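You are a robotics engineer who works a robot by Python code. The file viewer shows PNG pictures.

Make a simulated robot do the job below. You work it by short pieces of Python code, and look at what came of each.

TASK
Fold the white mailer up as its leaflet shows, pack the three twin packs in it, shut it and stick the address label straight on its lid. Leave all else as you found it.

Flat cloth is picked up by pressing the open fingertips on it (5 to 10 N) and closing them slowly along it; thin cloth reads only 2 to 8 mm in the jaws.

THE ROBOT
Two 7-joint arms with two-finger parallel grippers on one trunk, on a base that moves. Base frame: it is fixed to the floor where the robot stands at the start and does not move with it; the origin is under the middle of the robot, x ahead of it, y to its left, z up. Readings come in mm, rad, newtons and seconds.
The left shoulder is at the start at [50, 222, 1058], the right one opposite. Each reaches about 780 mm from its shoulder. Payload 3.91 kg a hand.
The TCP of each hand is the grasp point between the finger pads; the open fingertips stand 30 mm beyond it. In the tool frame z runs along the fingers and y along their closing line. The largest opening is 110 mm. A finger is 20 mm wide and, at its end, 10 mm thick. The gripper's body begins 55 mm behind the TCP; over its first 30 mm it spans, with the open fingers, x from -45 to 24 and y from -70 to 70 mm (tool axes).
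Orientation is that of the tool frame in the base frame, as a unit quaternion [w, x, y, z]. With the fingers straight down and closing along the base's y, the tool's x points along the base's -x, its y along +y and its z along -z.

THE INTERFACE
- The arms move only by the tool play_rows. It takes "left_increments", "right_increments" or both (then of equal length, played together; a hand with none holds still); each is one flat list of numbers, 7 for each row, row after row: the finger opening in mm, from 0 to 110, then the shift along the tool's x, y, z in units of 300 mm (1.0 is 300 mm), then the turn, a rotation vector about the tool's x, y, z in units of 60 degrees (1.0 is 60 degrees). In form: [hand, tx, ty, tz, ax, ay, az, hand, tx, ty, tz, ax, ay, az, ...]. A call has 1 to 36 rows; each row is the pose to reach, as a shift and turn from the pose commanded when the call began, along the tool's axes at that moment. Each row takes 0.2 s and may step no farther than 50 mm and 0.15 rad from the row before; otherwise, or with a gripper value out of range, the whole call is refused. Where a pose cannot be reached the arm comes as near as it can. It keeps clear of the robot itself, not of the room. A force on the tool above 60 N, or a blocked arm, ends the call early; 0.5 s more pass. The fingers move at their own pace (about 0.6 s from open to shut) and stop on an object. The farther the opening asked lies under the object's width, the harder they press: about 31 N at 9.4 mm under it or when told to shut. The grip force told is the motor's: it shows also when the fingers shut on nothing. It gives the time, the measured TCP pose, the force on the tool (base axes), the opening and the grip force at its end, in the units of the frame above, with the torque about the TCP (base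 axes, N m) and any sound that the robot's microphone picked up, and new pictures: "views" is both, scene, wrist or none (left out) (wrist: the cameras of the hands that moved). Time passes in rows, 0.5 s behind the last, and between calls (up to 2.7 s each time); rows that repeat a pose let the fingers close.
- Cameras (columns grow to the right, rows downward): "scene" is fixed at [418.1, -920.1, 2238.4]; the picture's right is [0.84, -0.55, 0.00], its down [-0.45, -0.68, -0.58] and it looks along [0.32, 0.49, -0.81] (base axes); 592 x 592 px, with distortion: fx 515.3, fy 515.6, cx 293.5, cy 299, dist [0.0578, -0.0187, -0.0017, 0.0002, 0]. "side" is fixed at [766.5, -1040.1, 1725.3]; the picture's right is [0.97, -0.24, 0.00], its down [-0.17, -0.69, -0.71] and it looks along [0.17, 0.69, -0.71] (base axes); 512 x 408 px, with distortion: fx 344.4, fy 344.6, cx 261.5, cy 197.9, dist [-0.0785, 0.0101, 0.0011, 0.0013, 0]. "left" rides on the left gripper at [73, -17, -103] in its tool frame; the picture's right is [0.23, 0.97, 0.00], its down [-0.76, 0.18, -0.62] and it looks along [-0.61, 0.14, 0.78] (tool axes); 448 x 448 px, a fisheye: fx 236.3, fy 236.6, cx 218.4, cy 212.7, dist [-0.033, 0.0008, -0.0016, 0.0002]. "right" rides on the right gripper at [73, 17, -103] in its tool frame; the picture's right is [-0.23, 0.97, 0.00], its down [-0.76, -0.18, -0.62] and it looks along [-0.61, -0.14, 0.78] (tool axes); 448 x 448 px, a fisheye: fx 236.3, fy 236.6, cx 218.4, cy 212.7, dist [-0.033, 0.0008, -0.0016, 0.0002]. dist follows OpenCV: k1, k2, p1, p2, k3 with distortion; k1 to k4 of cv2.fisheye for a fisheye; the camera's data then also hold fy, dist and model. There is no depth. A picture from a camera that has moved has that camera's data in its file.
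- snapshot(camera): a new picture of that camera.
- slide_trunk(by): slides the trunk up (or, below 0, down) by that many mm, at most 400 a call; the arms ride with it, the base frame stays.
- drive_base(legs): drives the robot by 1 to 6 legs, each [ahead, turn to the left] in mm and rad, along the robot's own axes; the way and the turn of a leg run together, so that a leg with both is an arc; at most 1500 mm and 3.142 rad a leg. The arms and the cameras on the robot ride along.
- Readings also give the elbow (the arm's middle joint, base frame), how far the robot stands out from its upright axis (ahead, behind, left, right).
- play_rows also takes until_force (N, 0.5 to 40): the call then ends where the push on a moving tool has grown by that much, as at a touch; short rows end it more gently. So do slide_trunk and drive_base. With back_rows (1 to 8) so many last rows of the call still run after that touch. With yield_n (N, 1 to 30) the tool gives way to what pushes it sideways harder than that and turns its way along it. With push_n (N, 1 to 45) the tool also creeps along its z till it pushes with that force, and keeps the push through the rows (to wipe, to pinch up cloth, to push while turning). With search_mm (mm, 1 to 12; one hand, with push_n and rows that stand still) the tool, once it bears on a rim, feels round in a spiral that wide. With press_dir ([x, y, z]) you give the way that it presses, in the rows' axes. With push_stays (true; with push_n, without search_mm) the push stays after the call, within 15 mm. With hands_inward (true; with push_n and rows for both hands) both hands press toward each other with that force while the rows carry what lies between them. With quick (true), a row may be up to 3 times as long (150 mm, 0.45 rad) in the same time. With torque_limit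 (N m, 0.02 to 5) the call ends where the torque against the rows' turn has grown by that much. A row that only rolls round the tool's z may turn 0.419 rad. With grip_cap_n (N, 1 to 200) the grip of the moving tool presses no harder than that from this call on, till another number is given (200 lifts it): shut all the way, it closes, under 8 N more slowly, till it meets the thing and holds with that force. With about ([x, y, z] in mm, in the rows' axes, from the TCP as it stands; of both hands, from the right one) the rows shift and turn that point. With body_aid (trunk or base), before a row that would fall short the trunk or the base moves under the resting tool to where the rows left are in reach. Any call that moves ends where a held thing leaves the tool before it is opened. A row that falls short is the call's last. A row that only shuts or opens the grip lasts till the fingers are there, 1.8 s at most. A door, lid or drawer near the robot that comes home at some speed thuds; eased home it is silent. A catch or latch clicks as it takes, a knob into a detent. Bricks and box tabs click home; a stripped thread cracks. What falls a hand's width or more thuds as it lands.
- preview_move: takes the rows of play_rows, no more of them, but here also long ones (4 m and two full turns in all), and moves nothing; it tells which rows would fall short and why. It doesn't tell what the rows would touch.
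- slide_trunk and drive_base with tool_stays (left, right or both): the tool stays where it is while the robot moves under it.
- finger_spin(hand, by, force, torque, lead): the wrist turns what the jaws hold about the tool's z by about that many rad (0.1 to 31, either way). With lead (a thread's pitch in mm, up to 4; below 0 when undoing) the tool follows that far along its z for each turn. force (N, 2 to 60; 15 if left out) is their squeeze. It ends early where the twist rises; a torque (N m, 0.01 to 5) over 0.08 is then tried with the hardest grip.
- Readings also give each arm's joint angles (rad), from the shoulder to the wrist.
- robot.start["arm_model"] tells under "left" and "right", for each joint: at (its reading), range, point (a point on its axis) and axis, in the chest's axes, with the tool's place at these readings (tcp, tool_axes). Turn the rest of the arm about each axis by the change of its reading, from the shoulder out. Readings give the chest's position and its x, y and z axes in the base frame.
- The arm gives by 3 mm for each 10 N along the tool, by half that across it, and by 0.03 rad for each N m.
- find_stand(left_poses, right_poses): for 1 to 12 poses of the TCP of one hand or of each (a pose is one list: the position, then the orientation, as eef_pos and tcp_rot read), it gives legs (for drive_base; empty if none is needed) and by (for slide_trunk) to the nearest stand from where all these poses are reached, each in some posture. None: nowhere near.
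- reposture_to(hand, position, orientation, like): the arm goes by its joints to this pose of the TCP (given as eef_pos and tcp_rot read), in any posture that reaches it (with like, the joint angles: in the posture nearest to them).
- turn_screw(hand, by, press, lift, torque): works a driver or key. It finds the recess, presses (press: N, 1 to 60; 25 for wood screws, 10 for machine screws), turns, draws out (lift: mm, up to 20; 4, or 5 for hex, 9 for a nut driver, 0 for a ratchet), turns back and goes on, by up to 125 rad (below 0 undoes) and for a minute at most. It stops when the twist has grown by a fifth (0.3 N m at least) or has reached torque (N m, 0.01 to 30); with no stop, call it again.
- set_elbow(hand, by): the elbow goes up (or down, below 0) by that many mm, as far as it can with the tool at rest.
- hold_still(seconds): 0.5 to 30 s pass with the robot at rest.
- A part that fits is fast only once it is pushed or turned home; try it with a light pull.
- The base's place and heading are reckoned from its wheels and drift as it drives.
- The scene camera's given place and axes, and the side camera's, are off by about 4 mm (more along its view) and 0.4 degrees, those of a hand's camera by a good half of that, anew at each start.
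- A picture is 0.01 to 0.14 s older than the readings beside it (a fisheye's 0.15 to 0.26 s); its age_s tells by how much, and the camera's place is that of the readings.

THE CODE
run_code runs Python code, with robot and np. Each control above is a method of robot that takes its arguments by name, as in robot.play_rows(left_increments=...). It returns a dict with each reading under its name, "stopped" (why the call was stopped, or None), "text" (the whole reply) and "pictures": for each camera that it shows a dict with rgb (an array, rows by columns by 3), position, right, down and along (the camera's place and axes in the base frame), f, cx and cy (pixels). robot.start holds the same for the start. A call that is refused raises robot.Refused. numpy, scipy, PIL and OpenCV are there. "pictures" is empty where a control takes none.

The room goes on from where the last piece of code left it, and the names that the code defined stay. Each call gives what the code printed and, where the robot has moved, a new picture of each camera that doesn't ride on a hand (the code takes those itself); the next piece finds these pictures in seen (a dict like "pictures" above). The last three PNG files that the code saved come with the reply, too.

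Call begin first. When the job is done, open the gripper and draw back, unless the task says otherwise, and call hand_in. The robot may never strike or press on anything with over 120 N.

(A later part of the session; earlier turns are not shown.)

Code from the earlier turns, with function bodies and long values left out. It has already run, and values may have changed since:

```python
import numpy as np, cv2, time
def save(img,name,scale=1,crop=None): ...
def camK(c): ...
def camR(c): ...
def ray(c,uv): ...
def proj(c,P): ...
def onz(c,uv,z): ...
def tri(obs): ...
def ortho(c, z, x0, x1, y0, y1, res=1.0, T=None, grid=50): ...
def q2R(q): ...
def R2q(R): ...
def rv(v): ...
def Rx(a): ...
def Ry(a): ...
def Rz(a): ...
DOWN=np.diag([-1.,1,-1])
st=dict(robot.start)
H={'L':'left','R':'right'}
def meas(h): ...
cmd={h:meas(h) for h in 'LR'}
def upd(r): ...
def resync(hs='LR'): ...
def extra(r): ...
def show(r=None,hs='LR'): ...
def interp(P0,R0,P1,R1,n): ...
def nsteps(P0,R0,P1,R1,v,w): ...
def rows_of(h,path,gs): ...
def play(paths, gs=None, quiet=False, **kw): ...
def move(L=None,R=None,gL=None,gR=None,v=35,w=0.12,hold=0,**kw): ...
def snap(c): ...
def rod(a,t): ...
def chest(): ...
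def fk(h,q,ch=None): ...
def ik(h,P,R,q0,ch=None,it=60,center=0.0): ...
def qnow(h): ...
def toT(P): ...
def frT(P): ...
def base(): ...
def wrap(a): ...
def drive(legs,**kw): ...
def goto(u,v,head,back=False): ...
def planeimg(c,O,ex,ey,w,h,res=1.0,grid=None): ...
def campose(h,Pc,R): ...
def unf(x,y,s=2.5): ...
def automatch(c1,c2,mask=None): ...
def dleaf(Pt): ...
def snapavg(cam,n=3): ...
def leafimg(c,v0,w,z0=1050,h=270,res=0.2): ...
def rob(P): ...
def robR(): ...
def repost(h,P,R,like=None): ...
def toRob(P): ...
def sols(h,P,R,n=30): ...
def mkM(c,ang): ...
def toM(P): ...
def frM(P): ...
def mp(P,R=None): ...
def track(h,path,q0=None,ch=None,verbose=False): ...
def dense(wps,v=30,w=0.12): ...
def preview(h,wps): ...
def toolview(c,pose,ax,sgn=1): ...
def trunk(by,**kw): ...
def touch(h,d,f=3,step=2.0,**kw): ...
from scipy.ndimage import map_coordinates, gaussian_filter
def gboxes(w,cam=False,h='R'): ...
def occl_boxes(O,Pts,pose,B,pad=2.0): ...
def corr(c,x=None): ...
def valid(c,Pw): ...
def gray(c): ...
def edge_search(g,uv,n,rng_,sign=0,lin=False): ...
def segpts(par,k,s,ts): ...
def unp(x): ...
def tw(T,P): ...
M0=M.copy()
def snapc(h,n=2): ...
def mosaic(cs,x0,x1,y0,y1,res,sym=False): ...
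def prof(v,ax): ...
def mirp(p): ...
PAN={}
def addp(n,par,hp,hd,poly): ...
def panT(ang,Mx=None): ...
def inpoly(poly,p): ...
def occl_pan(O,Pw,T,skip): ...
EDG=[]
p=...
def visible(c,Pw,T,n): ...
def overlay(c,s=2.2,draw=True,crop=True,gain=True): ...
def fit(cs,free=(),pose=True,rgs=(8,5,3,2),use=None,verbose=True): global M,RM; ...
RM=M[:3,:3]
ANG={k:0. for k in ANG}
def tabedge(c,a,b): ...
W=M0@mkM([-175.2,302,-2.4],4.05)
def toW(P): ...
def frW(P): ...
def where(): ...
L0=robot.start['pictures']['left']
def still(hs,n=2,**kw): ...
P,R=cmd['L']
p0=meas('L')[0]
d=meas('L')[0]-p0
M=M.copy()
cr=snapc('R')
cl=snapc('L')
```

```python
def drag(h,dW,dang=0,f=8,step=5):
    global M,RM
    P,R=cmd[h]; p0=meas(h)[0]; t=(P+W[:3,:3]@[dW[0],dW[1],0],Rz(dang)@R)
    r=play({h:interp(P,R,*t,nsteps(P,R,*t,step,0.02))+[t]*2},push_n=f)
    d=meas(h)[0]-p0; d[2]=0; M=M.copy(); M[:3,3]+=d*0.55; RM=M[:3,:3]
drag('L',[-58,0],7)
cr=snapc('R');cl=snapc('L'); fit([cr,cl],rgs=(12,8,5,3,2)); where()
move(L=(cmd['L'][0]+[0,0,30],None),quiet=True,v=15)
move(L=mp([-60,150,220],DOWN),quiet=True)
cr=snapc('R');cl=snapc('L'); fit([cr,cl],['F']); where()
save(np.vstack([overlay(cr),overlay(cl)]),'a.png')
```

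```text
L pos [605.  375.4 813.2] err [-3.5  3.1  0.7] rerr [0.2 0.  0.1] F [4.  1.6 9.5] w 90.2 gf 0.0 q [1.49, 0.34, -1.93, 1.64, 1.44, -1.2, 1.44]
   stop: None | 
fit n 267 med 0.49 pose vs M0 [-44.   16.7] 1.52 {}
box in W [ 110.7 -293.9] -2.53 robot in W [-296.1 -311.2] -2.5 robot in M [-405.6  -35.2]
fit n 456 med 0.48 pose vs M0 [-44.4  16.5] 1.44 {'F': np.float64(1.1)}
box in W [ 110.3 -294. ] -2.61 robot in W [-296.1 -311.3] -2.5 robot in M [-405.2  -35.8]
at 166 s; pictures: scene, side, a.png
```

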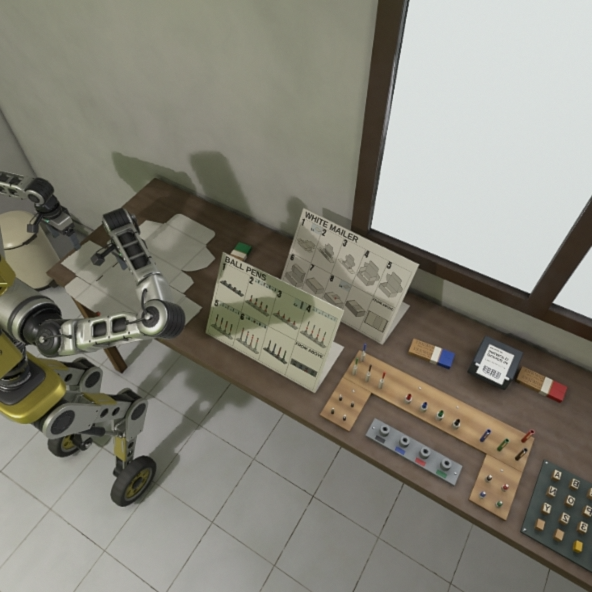

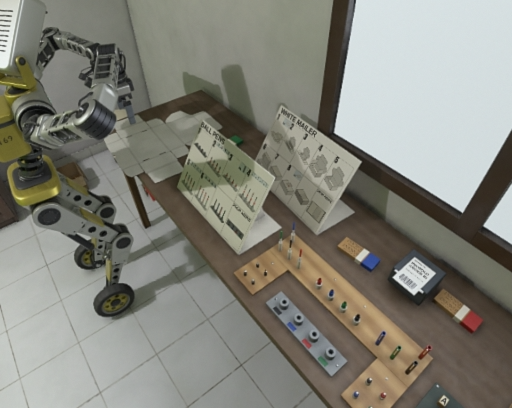

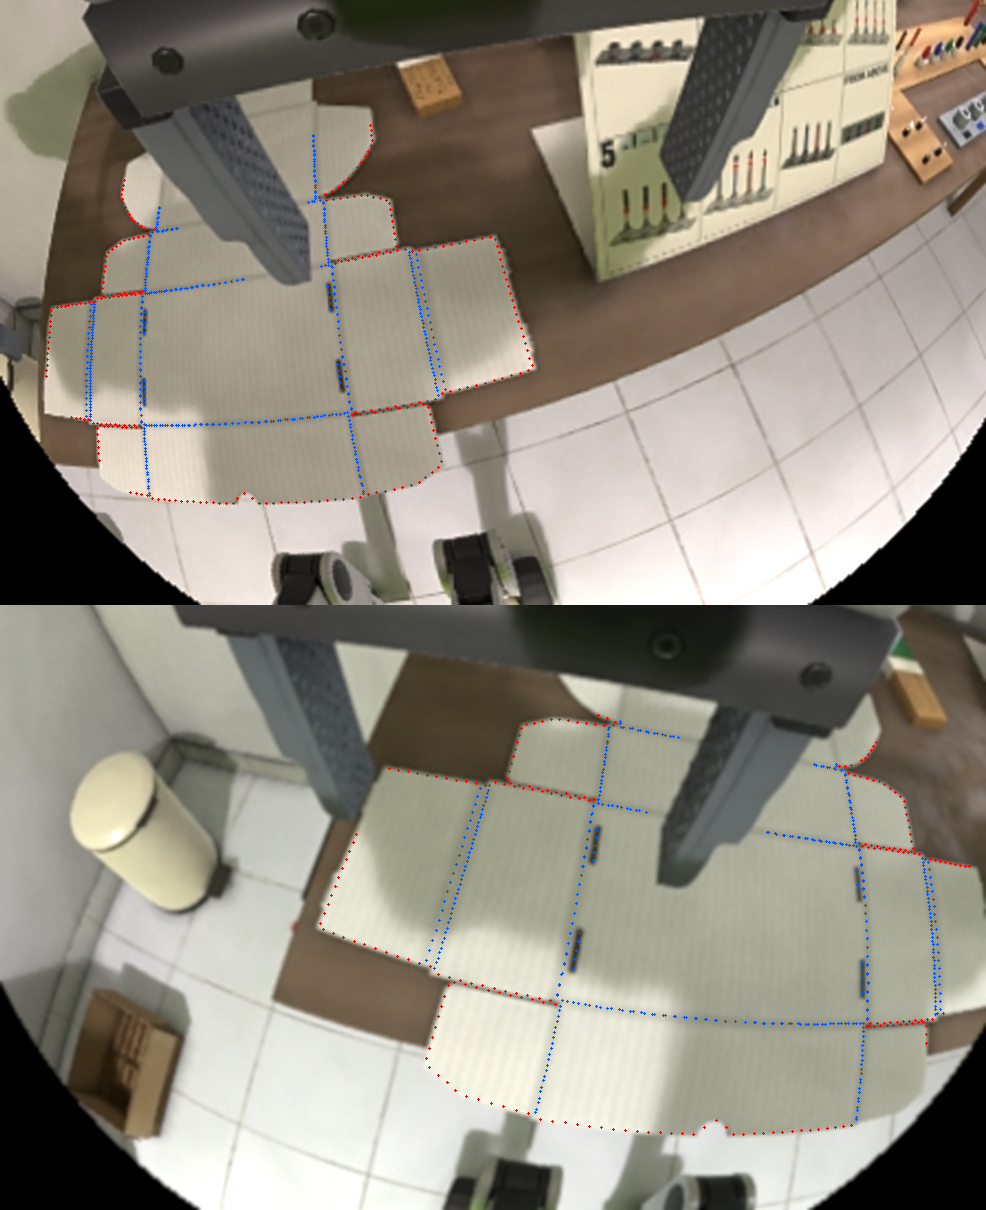

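```python
def reloc(free=(),rgs=(14,9,5,3,2)):
    global W,M0
    Mo=M.copy(); cs=[snapc('R'),snapc('L')]; fit(cs,free,rgs=rgs,verbose=False); D=M@np.linalg.inv(Mo); W=D@W; M0=D@M0
    print('drift',M[:2,3]-Mo[:2,3],round(np.degrees(np.arctan2(D[1,0],D[0,0])),2)); where(); return cs
drive([[-70,0]])
move(L=mp([-80,150,220],DOWN),R=mp([-80,-150,220],DOWN),quiet=True,hold=1)
cs=reloc()
def boxpts(lo,hi,d=6):
    ax=[np.linspace(a,b,max(2,int(np.ceil((b-a)/d))+1)) for a,b in zip(lo,hi)]
    g=np.stack(np.meshgrid(*ax,indexing='ij'),-1).reshape(-1,3)
    return g[(np.isclose(g,lo)|np.isclose(g,hi)).any(1)]
_hp={}
def handpts(h,w,part='all'):
    k=(h,round(w),part)
    if k not in _hp:
        B=gboxes(w,True,h); f=np.vstack([boxpts(lo,hi,2.5) for lo,hi in B[:6]]); b=np.vstack([boxpts(lo,hi,8) for lo,hi in B[6:]])
        _hp[k]={'all':np.vstack([f[::3],b]),'fing':f,'body':b}[part]
    return _hp[k]
def hw(h,pose,w,part='all'): return handpts(h,w,part)@pose[1].T+pose[0]
def d_boxes(Pw,pose,B):
    p=(Pw-pose[0])@pose[1]; return min((np.linalg.norm(np.maximum(np.maximum(lo-p,p-hi),0),axis=1)+np.minimum(np.maximum(lo-p,p-hi).max(1),0)).min() for lo,hi in B)
def d_hands(pl,wl,pr,wr): return d_boxes(hw('L',pl,wl),pr,gboxes(wr,True,'R'))
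_pp={}
def panpts(n):
    if n not in _pp:
        poly=PAN[n]['poly'];lo,hi=poly.min(0),poly.max(0);g=np.stack(np.meshgrid(np.arange(lo[0],hi[0],5),np.arange(lo[1],hi[1],5)),-1).reshape(-1,2);g=g[inpoly(poly,g)]
        e=np.vstack([np.linspace(a,b,max(2,int(np.linalg.norm(b-a)/2))) for a,b in zip(poly,np.roll(poly,-1,0))]);g=np.vstack([g,e]);_pp[n]=np.c_[g,np.full(len(g),-1.1)]
    return _pp[n]
def d_pans(h,pose,w,ang,thr=10):
    T=panT(ang);B=gboxes(w,True,h);o={}
    for n in PAN:
        Pw=tw(T[n],panpts(n)); f=d_boxes(Pw,pose,B[:6])-1.1; b=d_boxes(Pw,pose,B[6:])-1.1
        if f<thr: o[n]=round(float(f),1)
        if b<thr: o[n+'/body']=round(float(b),1)
    return o
def d_table(h,pose,w):
    p=toW(hw(h,pose,w)); return float(np.linalg.norm(np.c_[np.maximum(-p[:,0],0),np.maximum(p[:,1],0),np.maximum(np.maximum(p[:,2],-45-p[:,2]),0)],axis=1).min())
def contact(h,w,R,n,ang,at,side=-1,tip=(0,0,30)):
    # tool point 'tip' over flat point 'at' of panel n; hand just touching the panel from its outer (side=-1) or inner (+1) face
    T=panT(ang)[n]; Rl=T[:3,:3].T@R; p0=np.array([at[0],at[1],0.])-Rl@np.array(tip,float)
    pts=handpts(h,w,'fing')@Rl.T+p0; m=inpoly(PAN[n]['poly'],pts[:,:2])
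    p0[2]+= (-2.2-pts[m,2].max()) if side<0 else -pts[m,2].min()
    return tw(T,p0),R
def A(**k): a=dict(ANG);a.update(k);return a
holdR=mp([15,-60,30],Rz(90)@DOWN)
Rf=RM@Ry(-42)@DOWN
def poseF(th): return contact('L',0,Rf,'F',A(F=th),(-136,65))
for th in(0,15,30,45,60,90,120,135):
    t=poseF(th); print(th,toM(t[0]+t[1][:,2]*30),round(d_hands(t,0,holdR,40),1),round(d_table('L',t,0),1),d_pans('L',t,0,A(F=th)),d_pans('R',holdR,40,A(F=th)))
pre=(poseF(0)[0]+RM@[-30,0,-4],Rf); pre0=(pre[0]+[0,0,80],Rf)
print(track('L',dense([cmd['L'],pre0,pre]+[poseF(t) for t in range(0,136,15)]))[0],track('R',dense([cmd['R'],holdR]))[0],d_pans('L',pre,0,ANG,30))
print(preview('L',[pre0,pre]+[poseF(t) for t in range(0,136,15)]))
```

```text
base [171.5 156.7] 21.25673419935354 T [-276.2 -248.1] stands [396.0, 293.0, 508.0, 525.0] None 
drift [ 1.6 -0.3] -0.1
box in W [ 110.3 -294. ] -2.61 robot in W [-368.3 -303.6] -2.4 robot in M [-477.7  -31.4]
0 [-136.    65.   -32.7] 146.5 15.2 {'F': -1.1} {'base': 0.0}
15 [-139.4   65.    -5.7] 145.1 18.9 {'F': -1.2} {'base': 0.0}
30 [-135.6   65.    16.4] 140.4 28.7 {'F': -0.6} {'base': 0.0}
45 [-126.1   65.    34.7] 127.3 36.5 {'F': -0.0} {'base': 0.0}
60 [-114.2   65.    47.6] 116.4 44.1 {'F': 0.6} {'base': 0.0}
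90 [-82.   65.   61.4] 92.0 57.1 {'F': 0.9} {'base': 0.0}
120 [-45.9  65.   55.1] 62.9 50.8 {'F': 0.1} {'base': 0.0}
135 [-30.5  65.   44.2] 53.3 40.0 {'F': 0.0} {'base': 0.0, 'F': -0.9}
[1.95, 0.34, 0.01] [0.0, 0.0, 0.6] {'F': 24.8}
every row is in reach
at 169 s; pictures: scene, side
```

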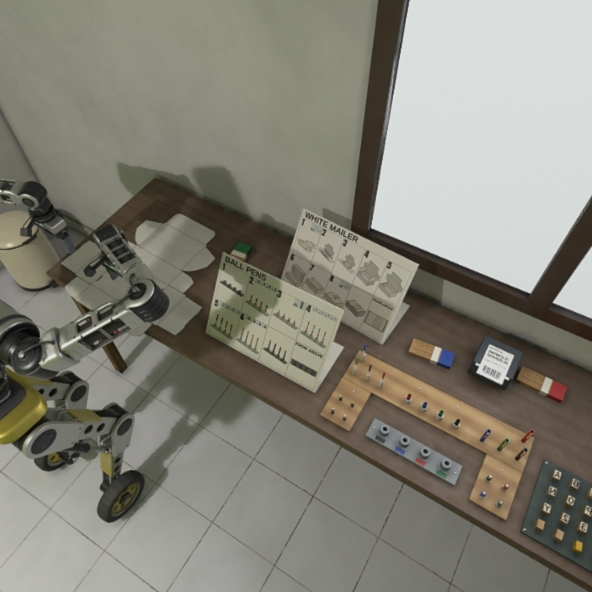

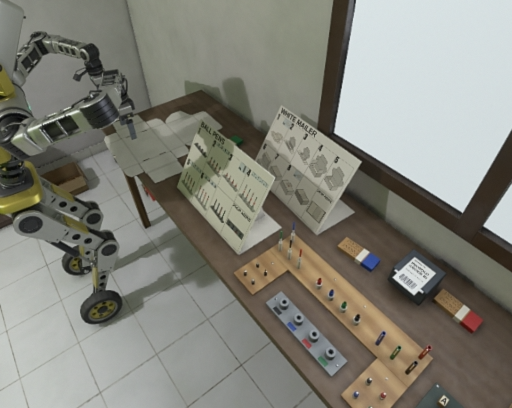

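```python
def hold(h,P,R,w,f=12):
    move(**{h:mp([P[0],P[1],110],R),'g'+h:w},quiet=True)
    move(**{h:mp([P[0],P[1],37],R)},quiet=True,v=20)
    r=touch(h,[0,0,-12],f=3,step=1.0,quiet=True); z=toM(meas(h)[0])[2]
    r=still(h,4,push_n=f,push_stays=True); print('hold z',round(z,1),toM(meas(h)[0]))
def force(h,s=1.5):
    r=upd(robot.hold_still(seconds=s)); return np.array(st[H[h]+'_contact_force'])@RM,np.array(st[H[h]+'_ft_torque'])@RM
hold('R',[25,-60],Rz(90)@DOWN,30)
move(L=pre0,gL=0,quiet=True); move(L=pre,v=20)
f0=force('L'); print(f0)
move(L=poseF(-3),v=10,quiet=True)
for a,b in((0,10),(10,25),(25,45)):
    play({'L':[poseF(t) for t in np.linspace(a,b,5)]},quiet=True); f=force('L'); print(b,f[0]-f0[0],np.round(f[1]-f0[1],3).tolist(),st['right_contact_force'])
ANG['F']=45
cr=snapc('R');cl=snapc('L'); fit([cr,cl],['F'])
save(np.vstack([overlay(cr),overlay(cl)]),'a.png')
```

```text
R pos [649.2 311.7 812.9] err [-1.4  1.8  5.5] rerr [ 0.   0.  -0.1] F [-0.3 -0.4  1.1] w 30.3 gf 0.1 q [1.47, 0.15, -1.91, 1.16, 1.62, -1.21, -0.55]
   stop: stopped in row 9 (right hand): the force on the tool changed by as much as was asked; the commanded pose now lies on the row's line, as far along as the tool got | 
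R pos [649.2 311.6 812.8] err [ 0.  -0.1 -0.1] rerr [-0.1 -0.1 -0. ] F [-1.1 -2.1 13.2] w 30.3 gf 0.1 q [1.46, 0.15, -1.9, 1.15, 1.62, -1.21, -0.55]
   stop: None | 
hold z 30.5 [ 24.3 -57.9  30.4]
L pos [407.9 352.9 768.3] err [-0.9  1.9  0.3] rerr [ 0.2 -0.2  0.1] F [ 0.4  0.2 -0.1] w 0.0 gf 22.1 q [1.18, 0.4, -2.29, 2.25, 0.08, -1.66, 2.23]
   stop: None | 
(array([-0.9,  0.4, -0.4]), array([0., 0., 0.]))
10 [-0.4  0.9 -2.2] [-0.006, 0.013, 0.0] [-0.2, -1.7, 11.4]
25 [-0.6  1.1 -1.9] [-0.055, 0.053, -0.02] [1.5, 0.9, 10.5]
45 [-0.5  0.1 -1.5] [-0.022, 0.083, -0.02] [0.1, 2.1, 12.2]
fit n 171 med 0.31 pose vs M0 [-39.7  17.9] -0.09 {'F': np.float64(41.7)}
at 192 s; pictures: scene, side, a.png
```

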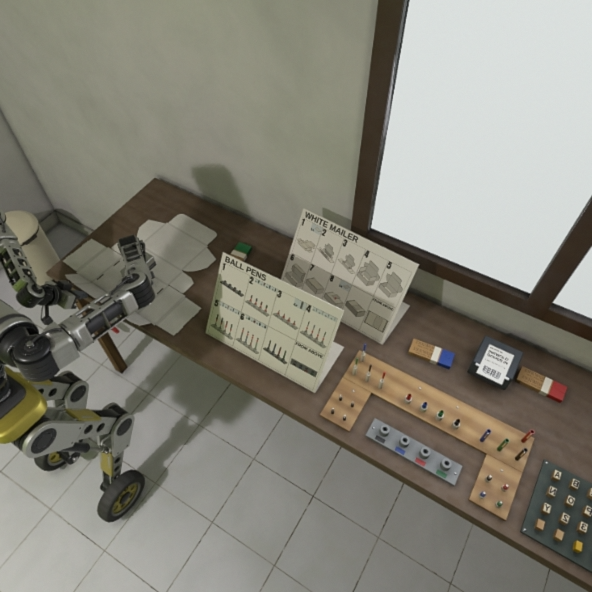

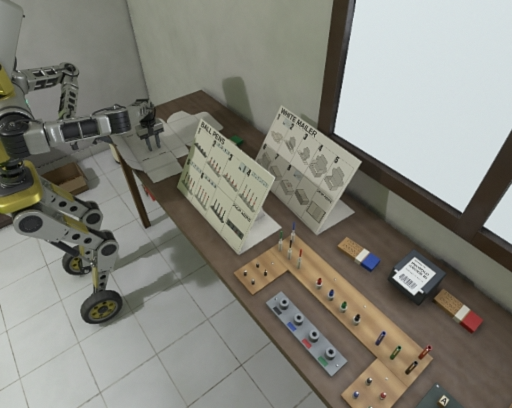

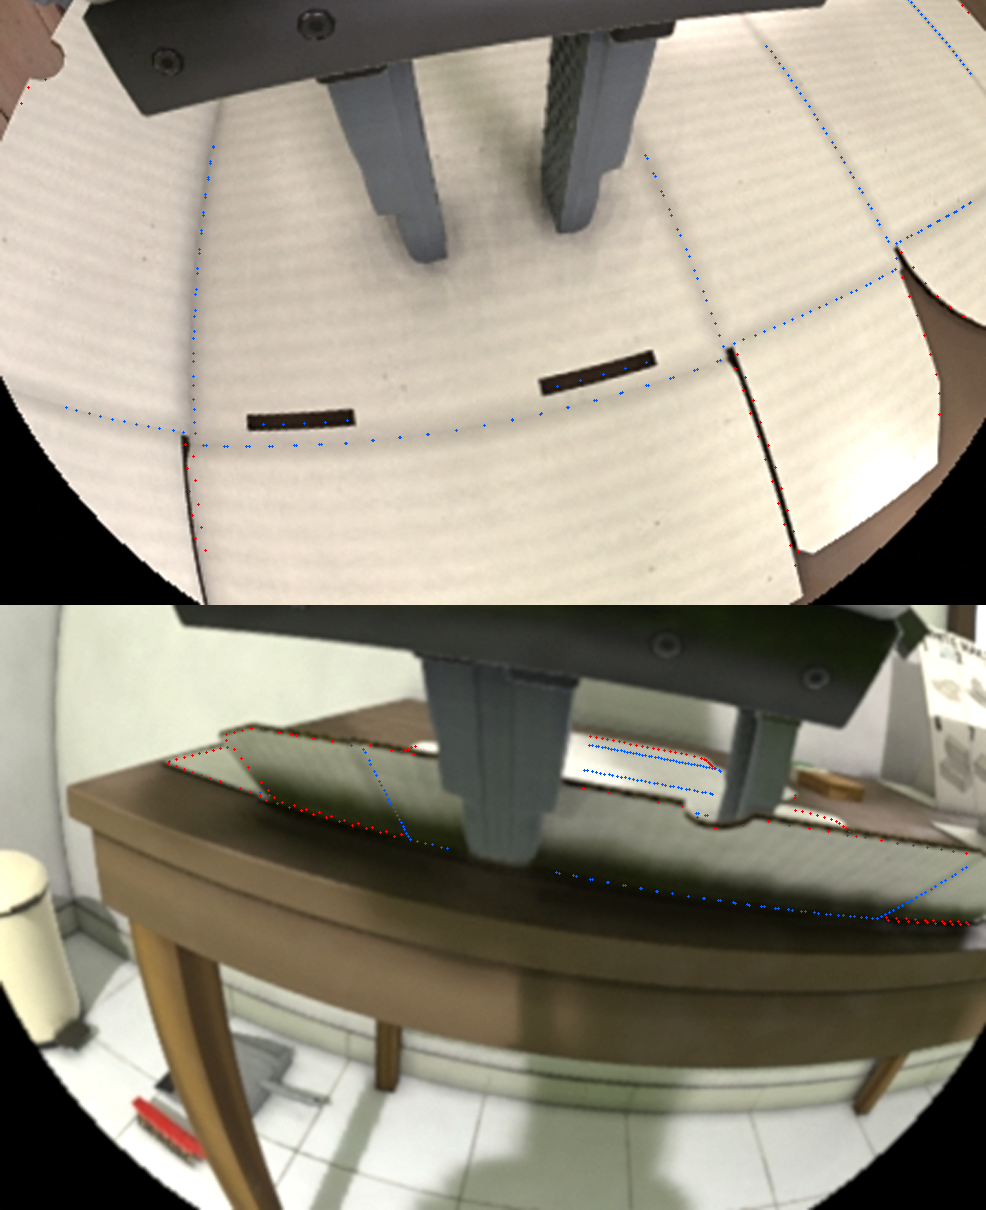

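```python
still('R',4,push_n=22,push_stays=True)
def look(free,name='a.png',rgs=(8,5,3,2),pose=True,hs='RL'):
    global cs
    cs=[snapc(h) for h in hs]; fit(cs,free,pose=pose,rgs=rgs)
    if name: save(np.vstack([overlay(c) for c in cs]),name)
def scan(cs,k,vals,pans):
    # coarse search on one angle by edge strength
    out=[]
    gm=[np.hypot(*np.gradient(gaussian_filter(gray(c),0.7))) for c in cs]; gg=[np.gradient(gaussian_filter(gray(c),0.7)) for c in cs]
    for v in vals:
        T=panT(A(**{k:v}));sc=[]
        for c,(gy,gx) in zip(cs,gg):
            for n,pts,d,cre in EDG:
                if n not in pans or cre: continue
                uv,ok=visible(c,tw(T[n],pts),T,n)
                if not ok.any(): continue
                u2=(proj(c,tw(T[n],pts+d))-uv)[ok];uv=uv[ok];u2/=np.linalg.norm(u2,axis=1)[:,None]+1e-9
                s=np.abs(-u2[:,1]*map_coordinates(gx,uv.T[::-1],order=1)+u2[:,0]*map_coordinates(gy,uv.T[::-1],order=1)); sc+=list(np.minimum(s,0.06))
        out.append(np.sum(sc)/(len(sc)+10))
    i=int(np.argmax(out)); ANG[k]=float(vals[i]); o=np.argsort(out)[::-1][:4]; print('scan',k,[(float(vals[j]),round(float(out[j]),3)) for j in o])
play({'L':[poseF(t) for t in np.linspace(42,3,8)]},quiet=True); robot.hold_still(seconds=1)
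cs=[snapc('R'),snapc('L')]; scan(cs,'F',np.arange(0,50,2.),['F','eFL','eFR']); fit(cs,['F'])
play({'L':[poseF(t) for t in np.linspace(3,90,18)]},quiet=True); f=force('L'); print(90,f[0]-f0[0])
ANG['F']=89; look(['F'],'a.png')
play({'L':[poseF(t) for t in np.linspace(90,35,10)]},quiet=True); robot.hold_still(seconds=1)
cs=[snapc('R'),snapc('L')]; scan(cs,'F',np.arange(30,95,2.),['F','eFL','eFR']); look(['F'],'b.png')
```

```text
R pos [650.  312.3 813.5] err [0.8 0.7 0.7] rerr [ 0.4  0.2 -0.3] F [-2.2 -2.  22.7] w 29.8 gf 0.1 q [1.45, 0.14, -1.89, 1.13, 1.61, -1.21, -0.56]
   stop: None | 
scan F [(6.0, 0.038), (26.0, 0.034), (2.0, 0.03), (10.0, 0.03)]
fit n 130 med 0.28 pose vs M0 [-40.1  18.3] -0.12 {'F': np.float64(6.1)}
90 [-0.9 -0.1 -0.3]
fit n 158 med 0.24 pose vs M0 [-39.6  18.8] -0.31 {'F': np.float64(89.5)}
scan F [(58.0, 0.042), (62.0, 0.038), (56.0, 0.037), (60.0, 0.036)]
fit n 108 med 0.23 pose vs M0 [-39.9  19.9] -0.22 {'F': np.float64(58.4)}
at 204 s; pictures: scene, side, a.png, b.png
```

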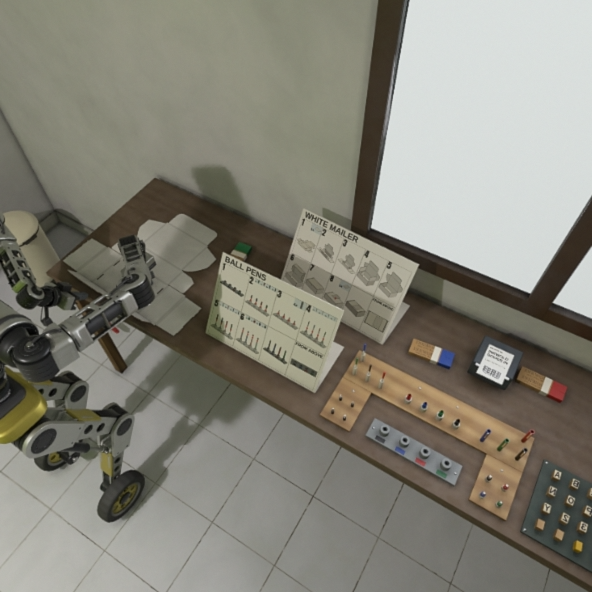

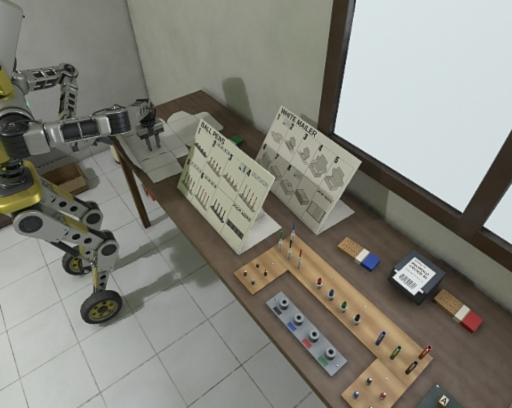

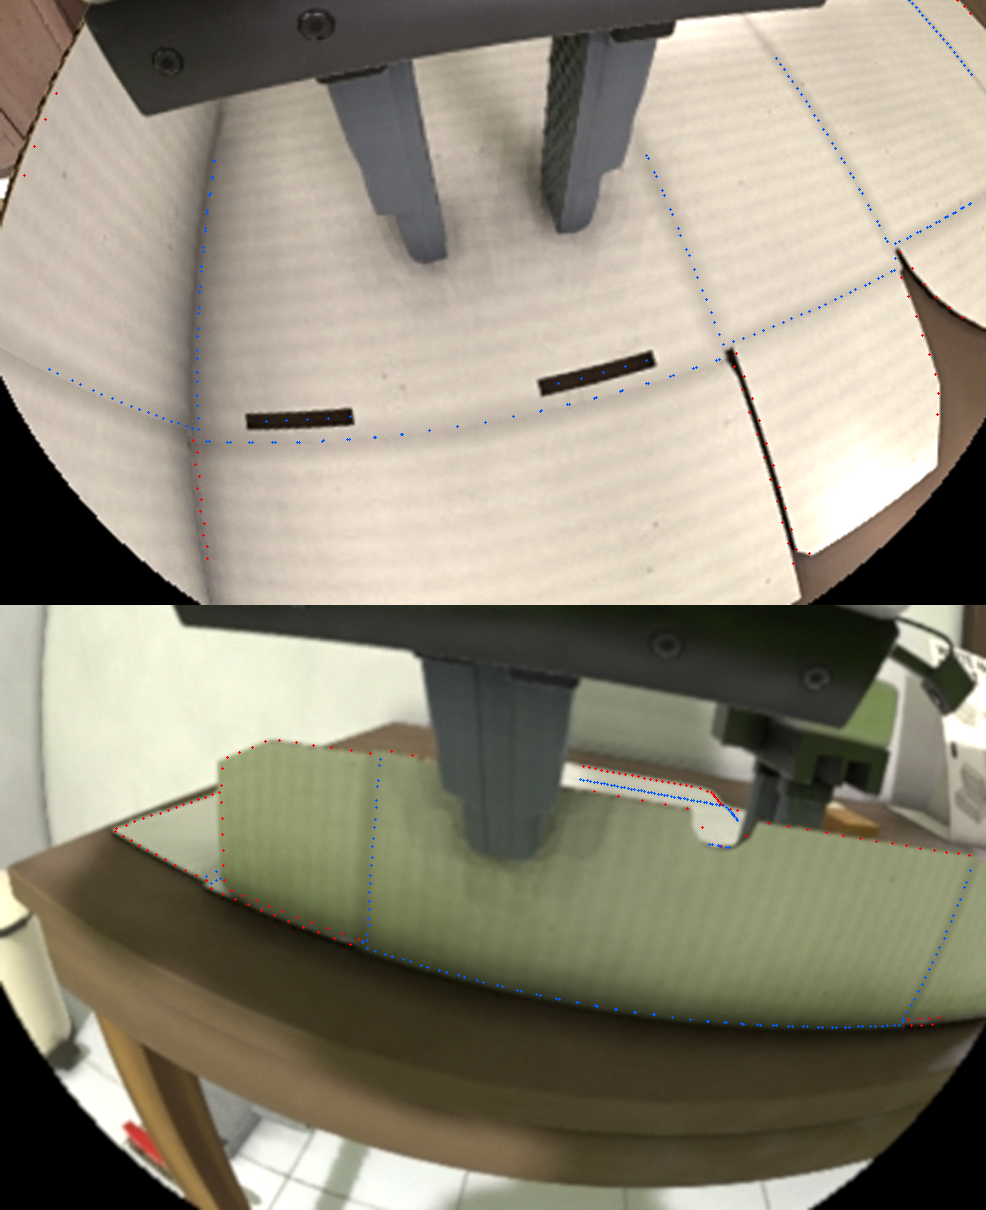

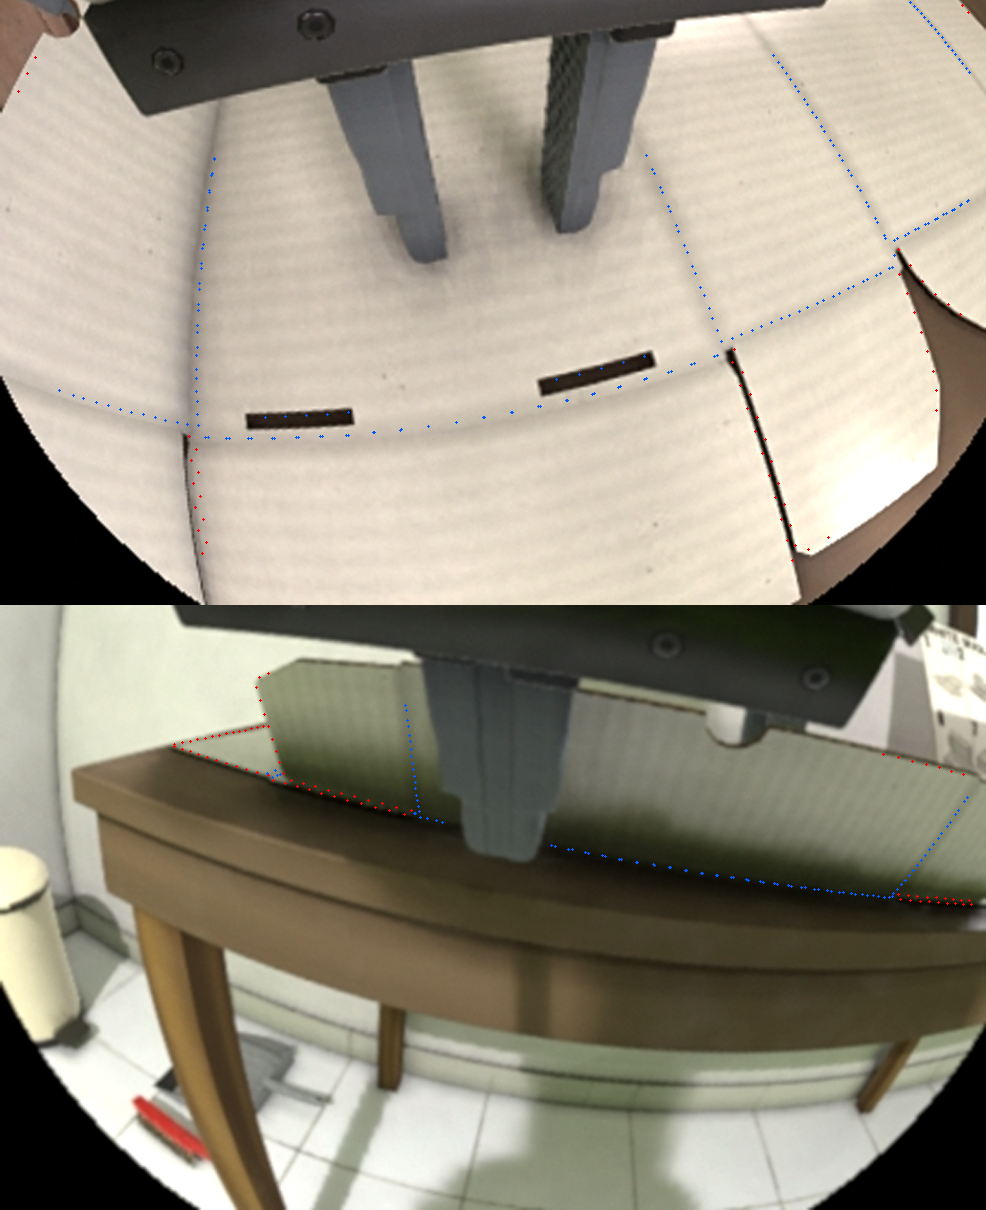

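```python
play({'L':[poseF(t) for t in np.linspace(40,118,16)]},quiet=True); f=force('L'); print(118,f[0]-f0[0])
ANG['F']=117; look(['F'],'a.png')
play({'L':[poseF(t) for t in np.linspace(118,62,10)]},quiet=True); robot.hold_still(seconds=1)
cs=[snapc('R'),snapc('L')]; scan(cs,'F',np.arange(64,110,1.5),['F','eFL','eFR']); look(['F'],'b.png')
robot.hold_still(seconds=20); look(['F'],None)
```

```text
118 [-1.6 -0.4  1.1]
fit n 158 med 0.26 pose vs M0 [-39.4  19.6] -0.42 {'F': np.float64(116.0)}
scan F [(80.5, 0.042), (79.0, 0.041), (82.0, 0.038), (83.5, 0.036)]
fit n 134 med 0.23 pose vs M0 [-39.4  18.6] -0.38 {'F': np.float64(81.5)}
fit n 138 med 0.23 pose vs M0 [-39.4  18.5] -0.35 {'F': np.float64(81.4)}
at 233 s; pictures: scene, side, a.png, b.png
```

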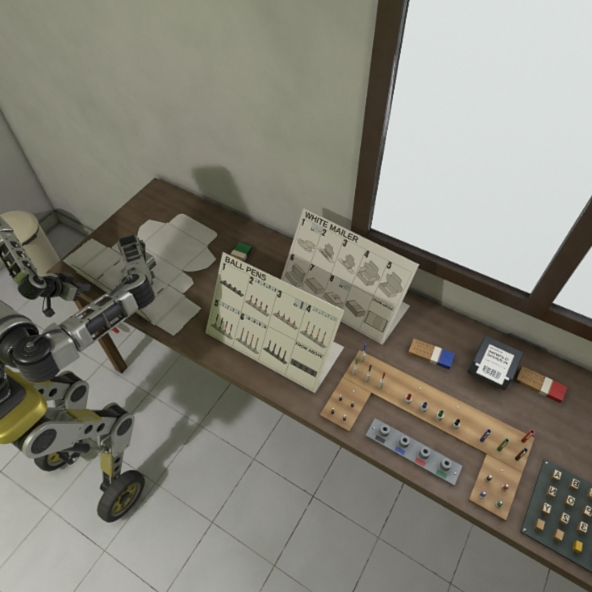

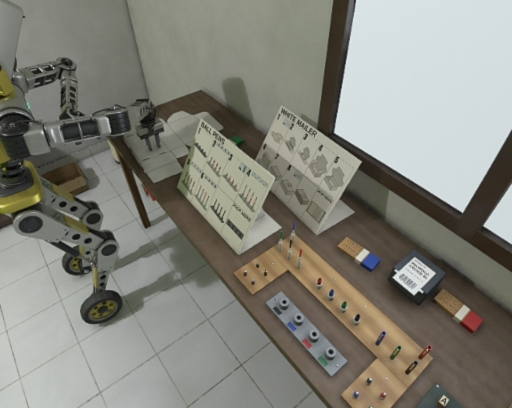

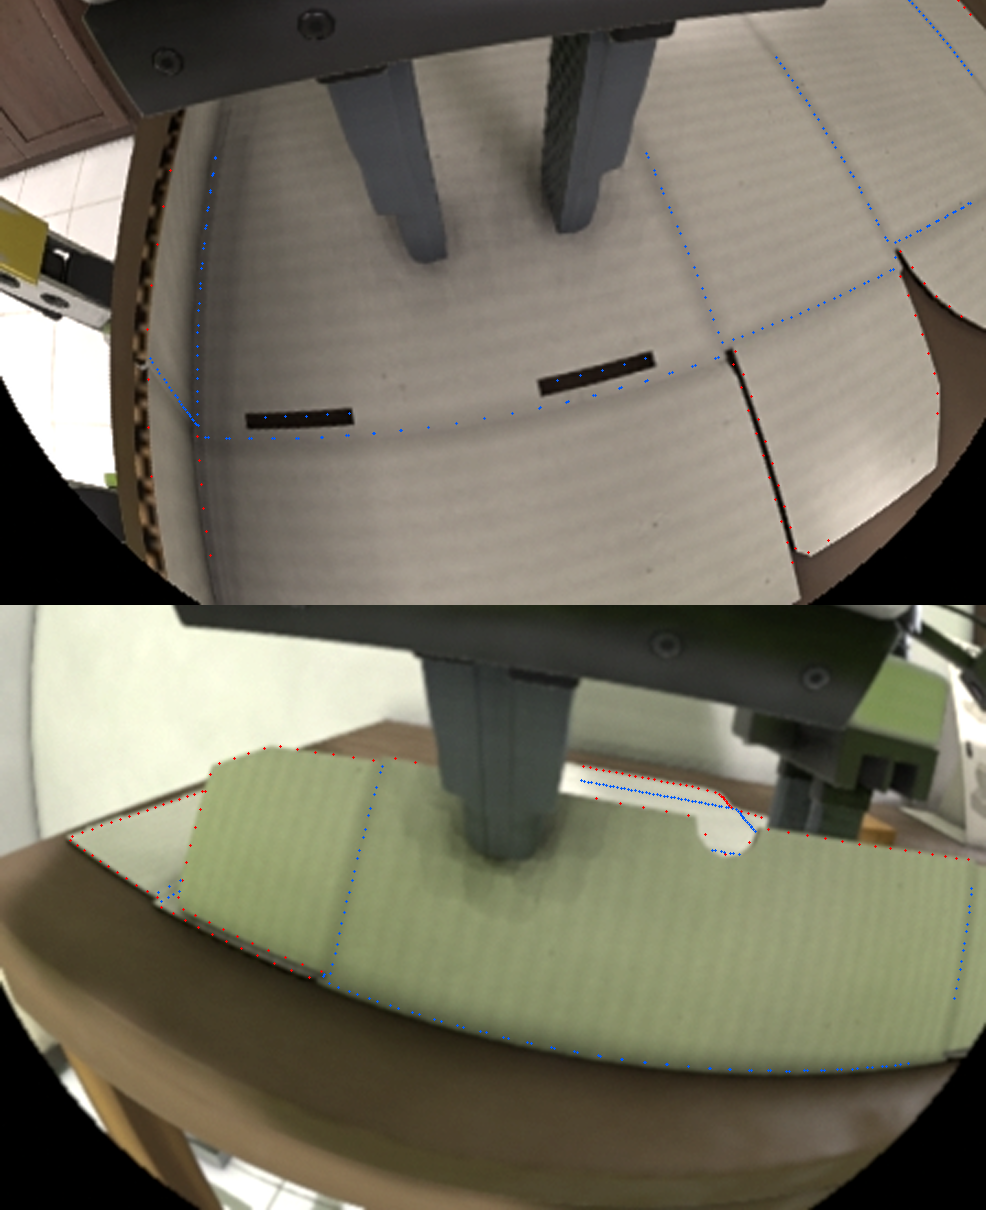

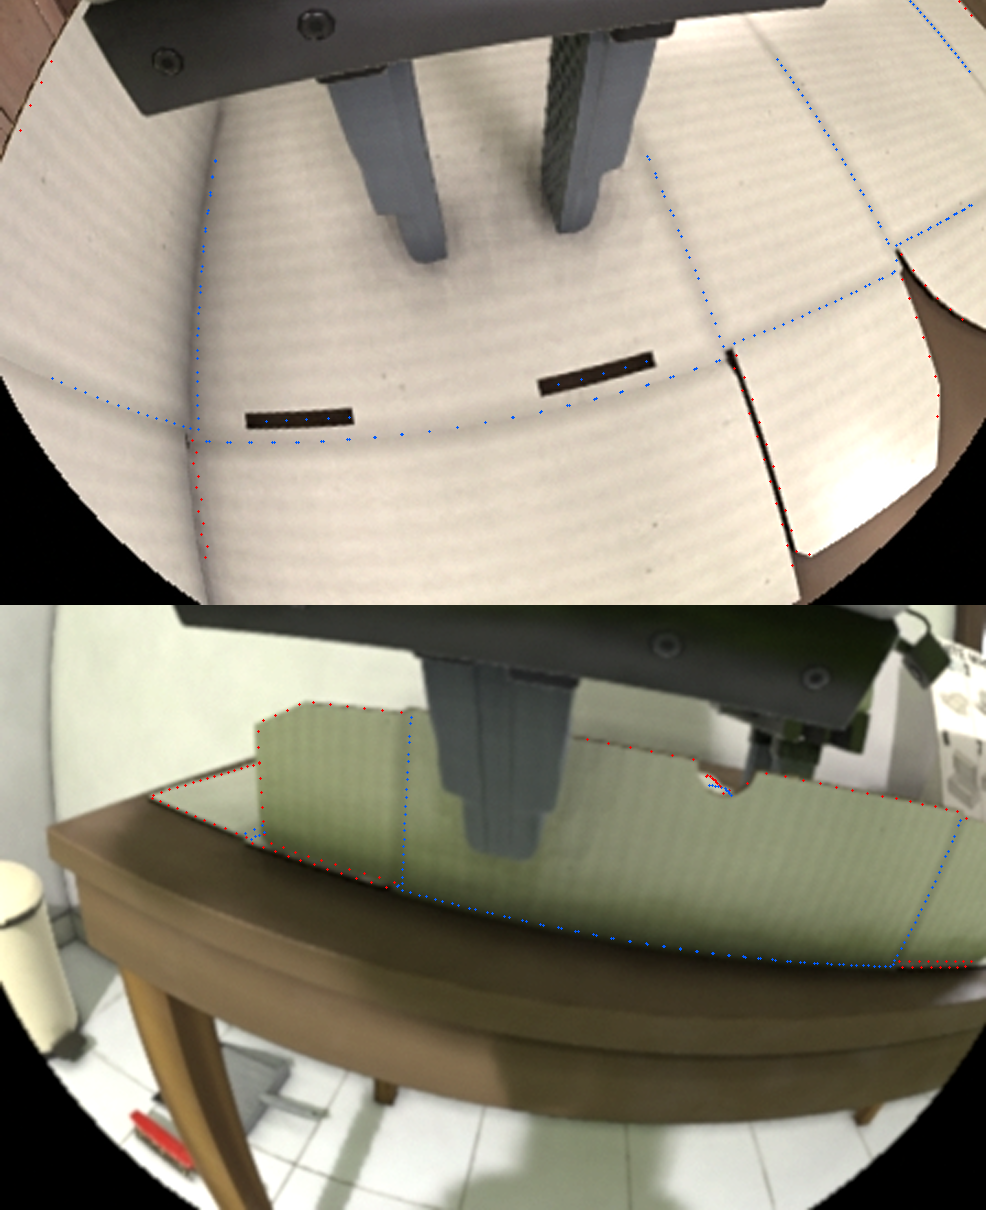

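```python
play({'L':[poseF(t) for t in np.r_[np.linspace(70,120,10),123,125,126.5,126.5]]},quiet=True)
ANG['F']=125; look(['F'],None)
play({'L':[poseF(t) for t in np.linspace(126,70,10)]},quiet=True); robot.hold_still(seconds=1)
ANG['F']=89; look(['F'],None)
move(L=(cmd['L'][0]+RM@[-10,0,90],None),quiet=True)
move(R=(cmd['R'][0]+[0,0,100],None),quiet=True,v=20)
obsL=lambda: mp([-80,150,220],DOWN); obsR=lambda: mp([-80,-150,220],DOWN)
move(L=obsL(),R=obsR(),gL=110,gR=110,quiet=True,hold=2)
look(['F','eFL','eFR']); where()
```

```text
fit n 187 med 0.24 pose vs M0 [-39.8  18.2] -0.22 {'F': np.float64(124.0)}
fit n 146 med 0.22 pose vs M0 [-40.   18.1] -0.11 {'F': np.float64(86.6)}
fit n 414 med 0.45 pose vs M0 [-41.3  18.5] -0.21 {'F': np.float64(89.5), 'eFL': np.float64(-1.8), 'eFR': np.float64(-2.4)}
box in W [ 113.6 -292.2] -4.26 robot in W [-368.2 -303.6] -2.4 robot in M [-479.6  -47.2]
at 246 s; pictures: scene, side, a.png
```

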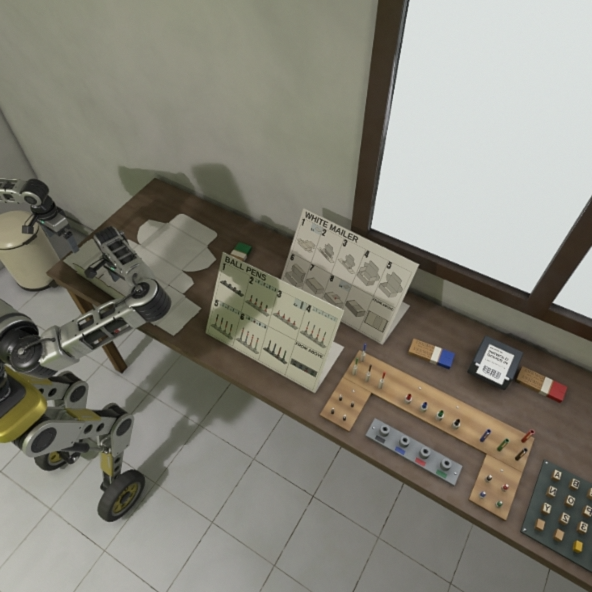

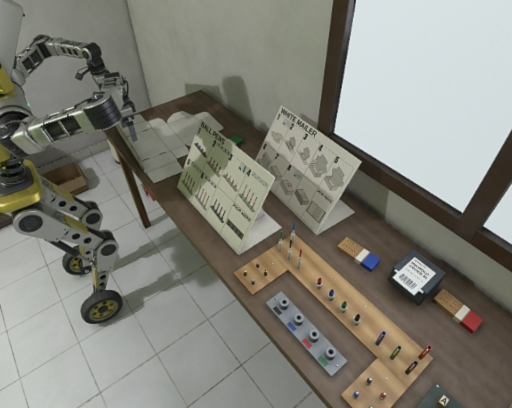

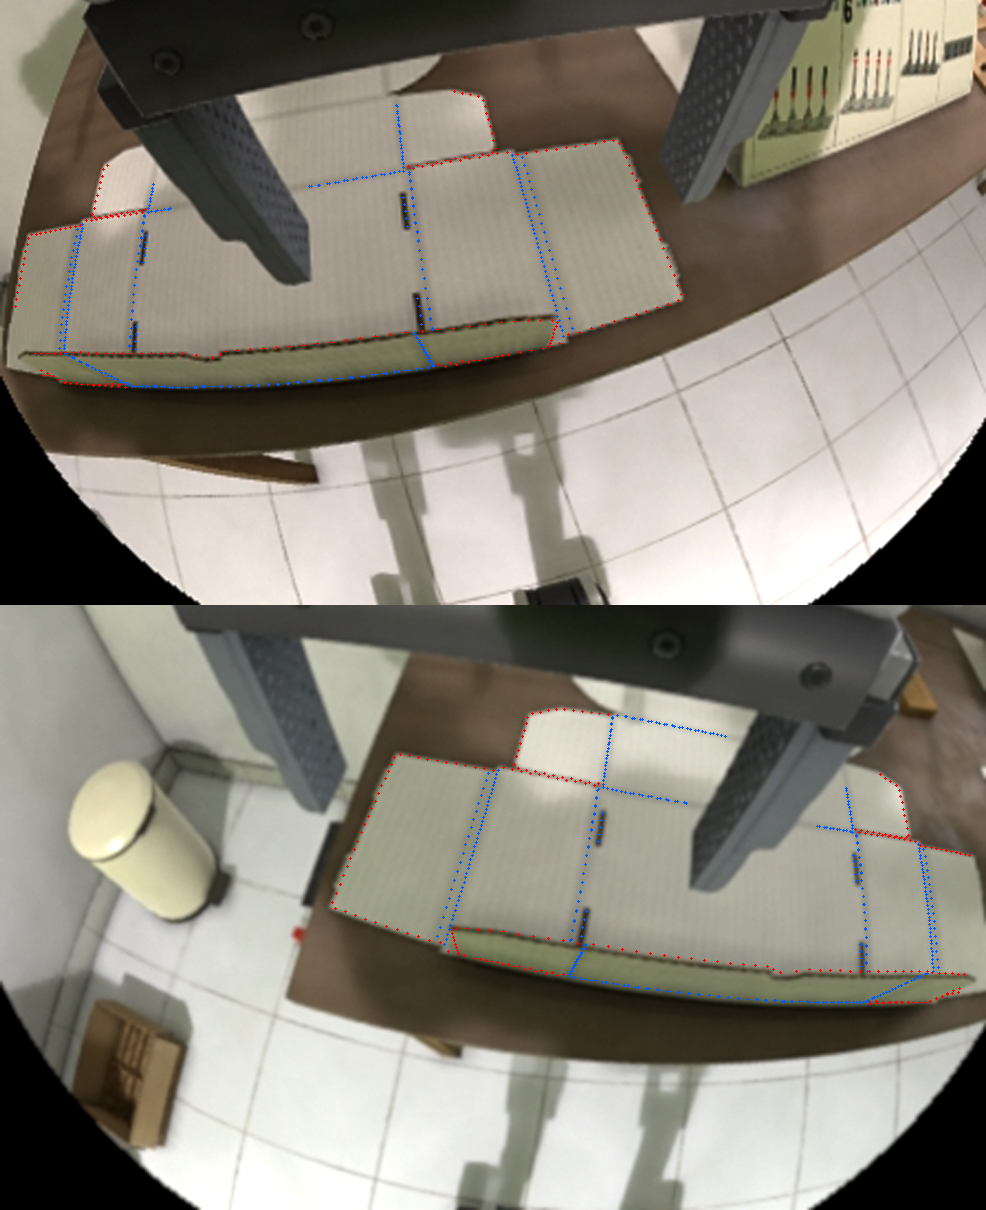

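```python
ANG.update(F=88,eFL=0,eFR=0)
Rp=Rz(-90)@DOWN
move(L=mp([-75.5,0,125],Rp),R=mp([-120,-230,260],Rz(20)@DOWN),gL=30,quiet=True)
move(L=mp([-75.5,0,62],Rp),v=15,hold=1)
r=play({'L':[cmd['L']]*7},{'L':0},grip_cap_n=14)
c=snapc('L'); save(overlay(c),'b.png')
def carry(h,Mn,v=12,w=0.03,lift=0,**kw):
    global M,RM
    D=Mn@np.linalg.inv(M); P,R=cmd[h]; r=move(**{h:(tw(D,P)+[0,0,lift],D[:3,:3]@R)},v=v,w=w,hold=1,**kw); M=Mn.copy(); RM=M[:3,:3]; return r
Mn=W@mkM([48,-85,2.4],0)
carry('L',Mn)
r=play({'L':[cmd['L']]*3},{'L':30},quiet=True)
move(L=mp([-75.5,0,135],Rp),v=15,quiet=True)
move(L=mp([-100,130,230],DOWN),R=mp([-90,-170,230],Rz(15)@DOWN),gL=110,quiet=True,hold=2)
look(['F','oL'],rgs=(12,8,5,3,2)); where()
```

```text
L pos [537.6 336.2 843.7] err [ 0.7  1.3 -0.7] rerr [-0.1  0.1  0.3] F [0.4 0.4 0.4] w 30.3 gf 0.0 q [1.41, 0.35, -1.77, 1.67, 1.4, -1.34, -0.24]
   stop: None | 
L pos [537.6 336.  843.5] err [ 0.7  1.1 -0.9] rerr [0.1 0.1 0.3] F [ 0.7 -0.7  0.4] w 3.0 gf 16.4 q [1.41, 0.35, -1.77, 1.67, 1.39, -1.34, -0.24]
   stop: None | 
L pos [393.9 493.6 843.7] err [-2.   0.3 -0.7] rerr [ 0.1 -0.6 -0. ] F [-1.2 -0.6  0.5] w 3.0 gf 16.0 q [1.43, 1.08, -1.86, 2.18, 1.25, -1.27, -0.37]
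   stop: None | 
fit n 319 med 0.43 pose vs M0 [-124.7  218.4] 4.5 {'F': np.float64(88.4), 'oL': np.float64(9.2)}
box in W [ 44.5 -86.9] 0.45 robot in W [-368.2 -303.6] -2.4 robot in M [-414.4 -213.4]
at 264 s; pictures: scene, side, b.png, a.png
```

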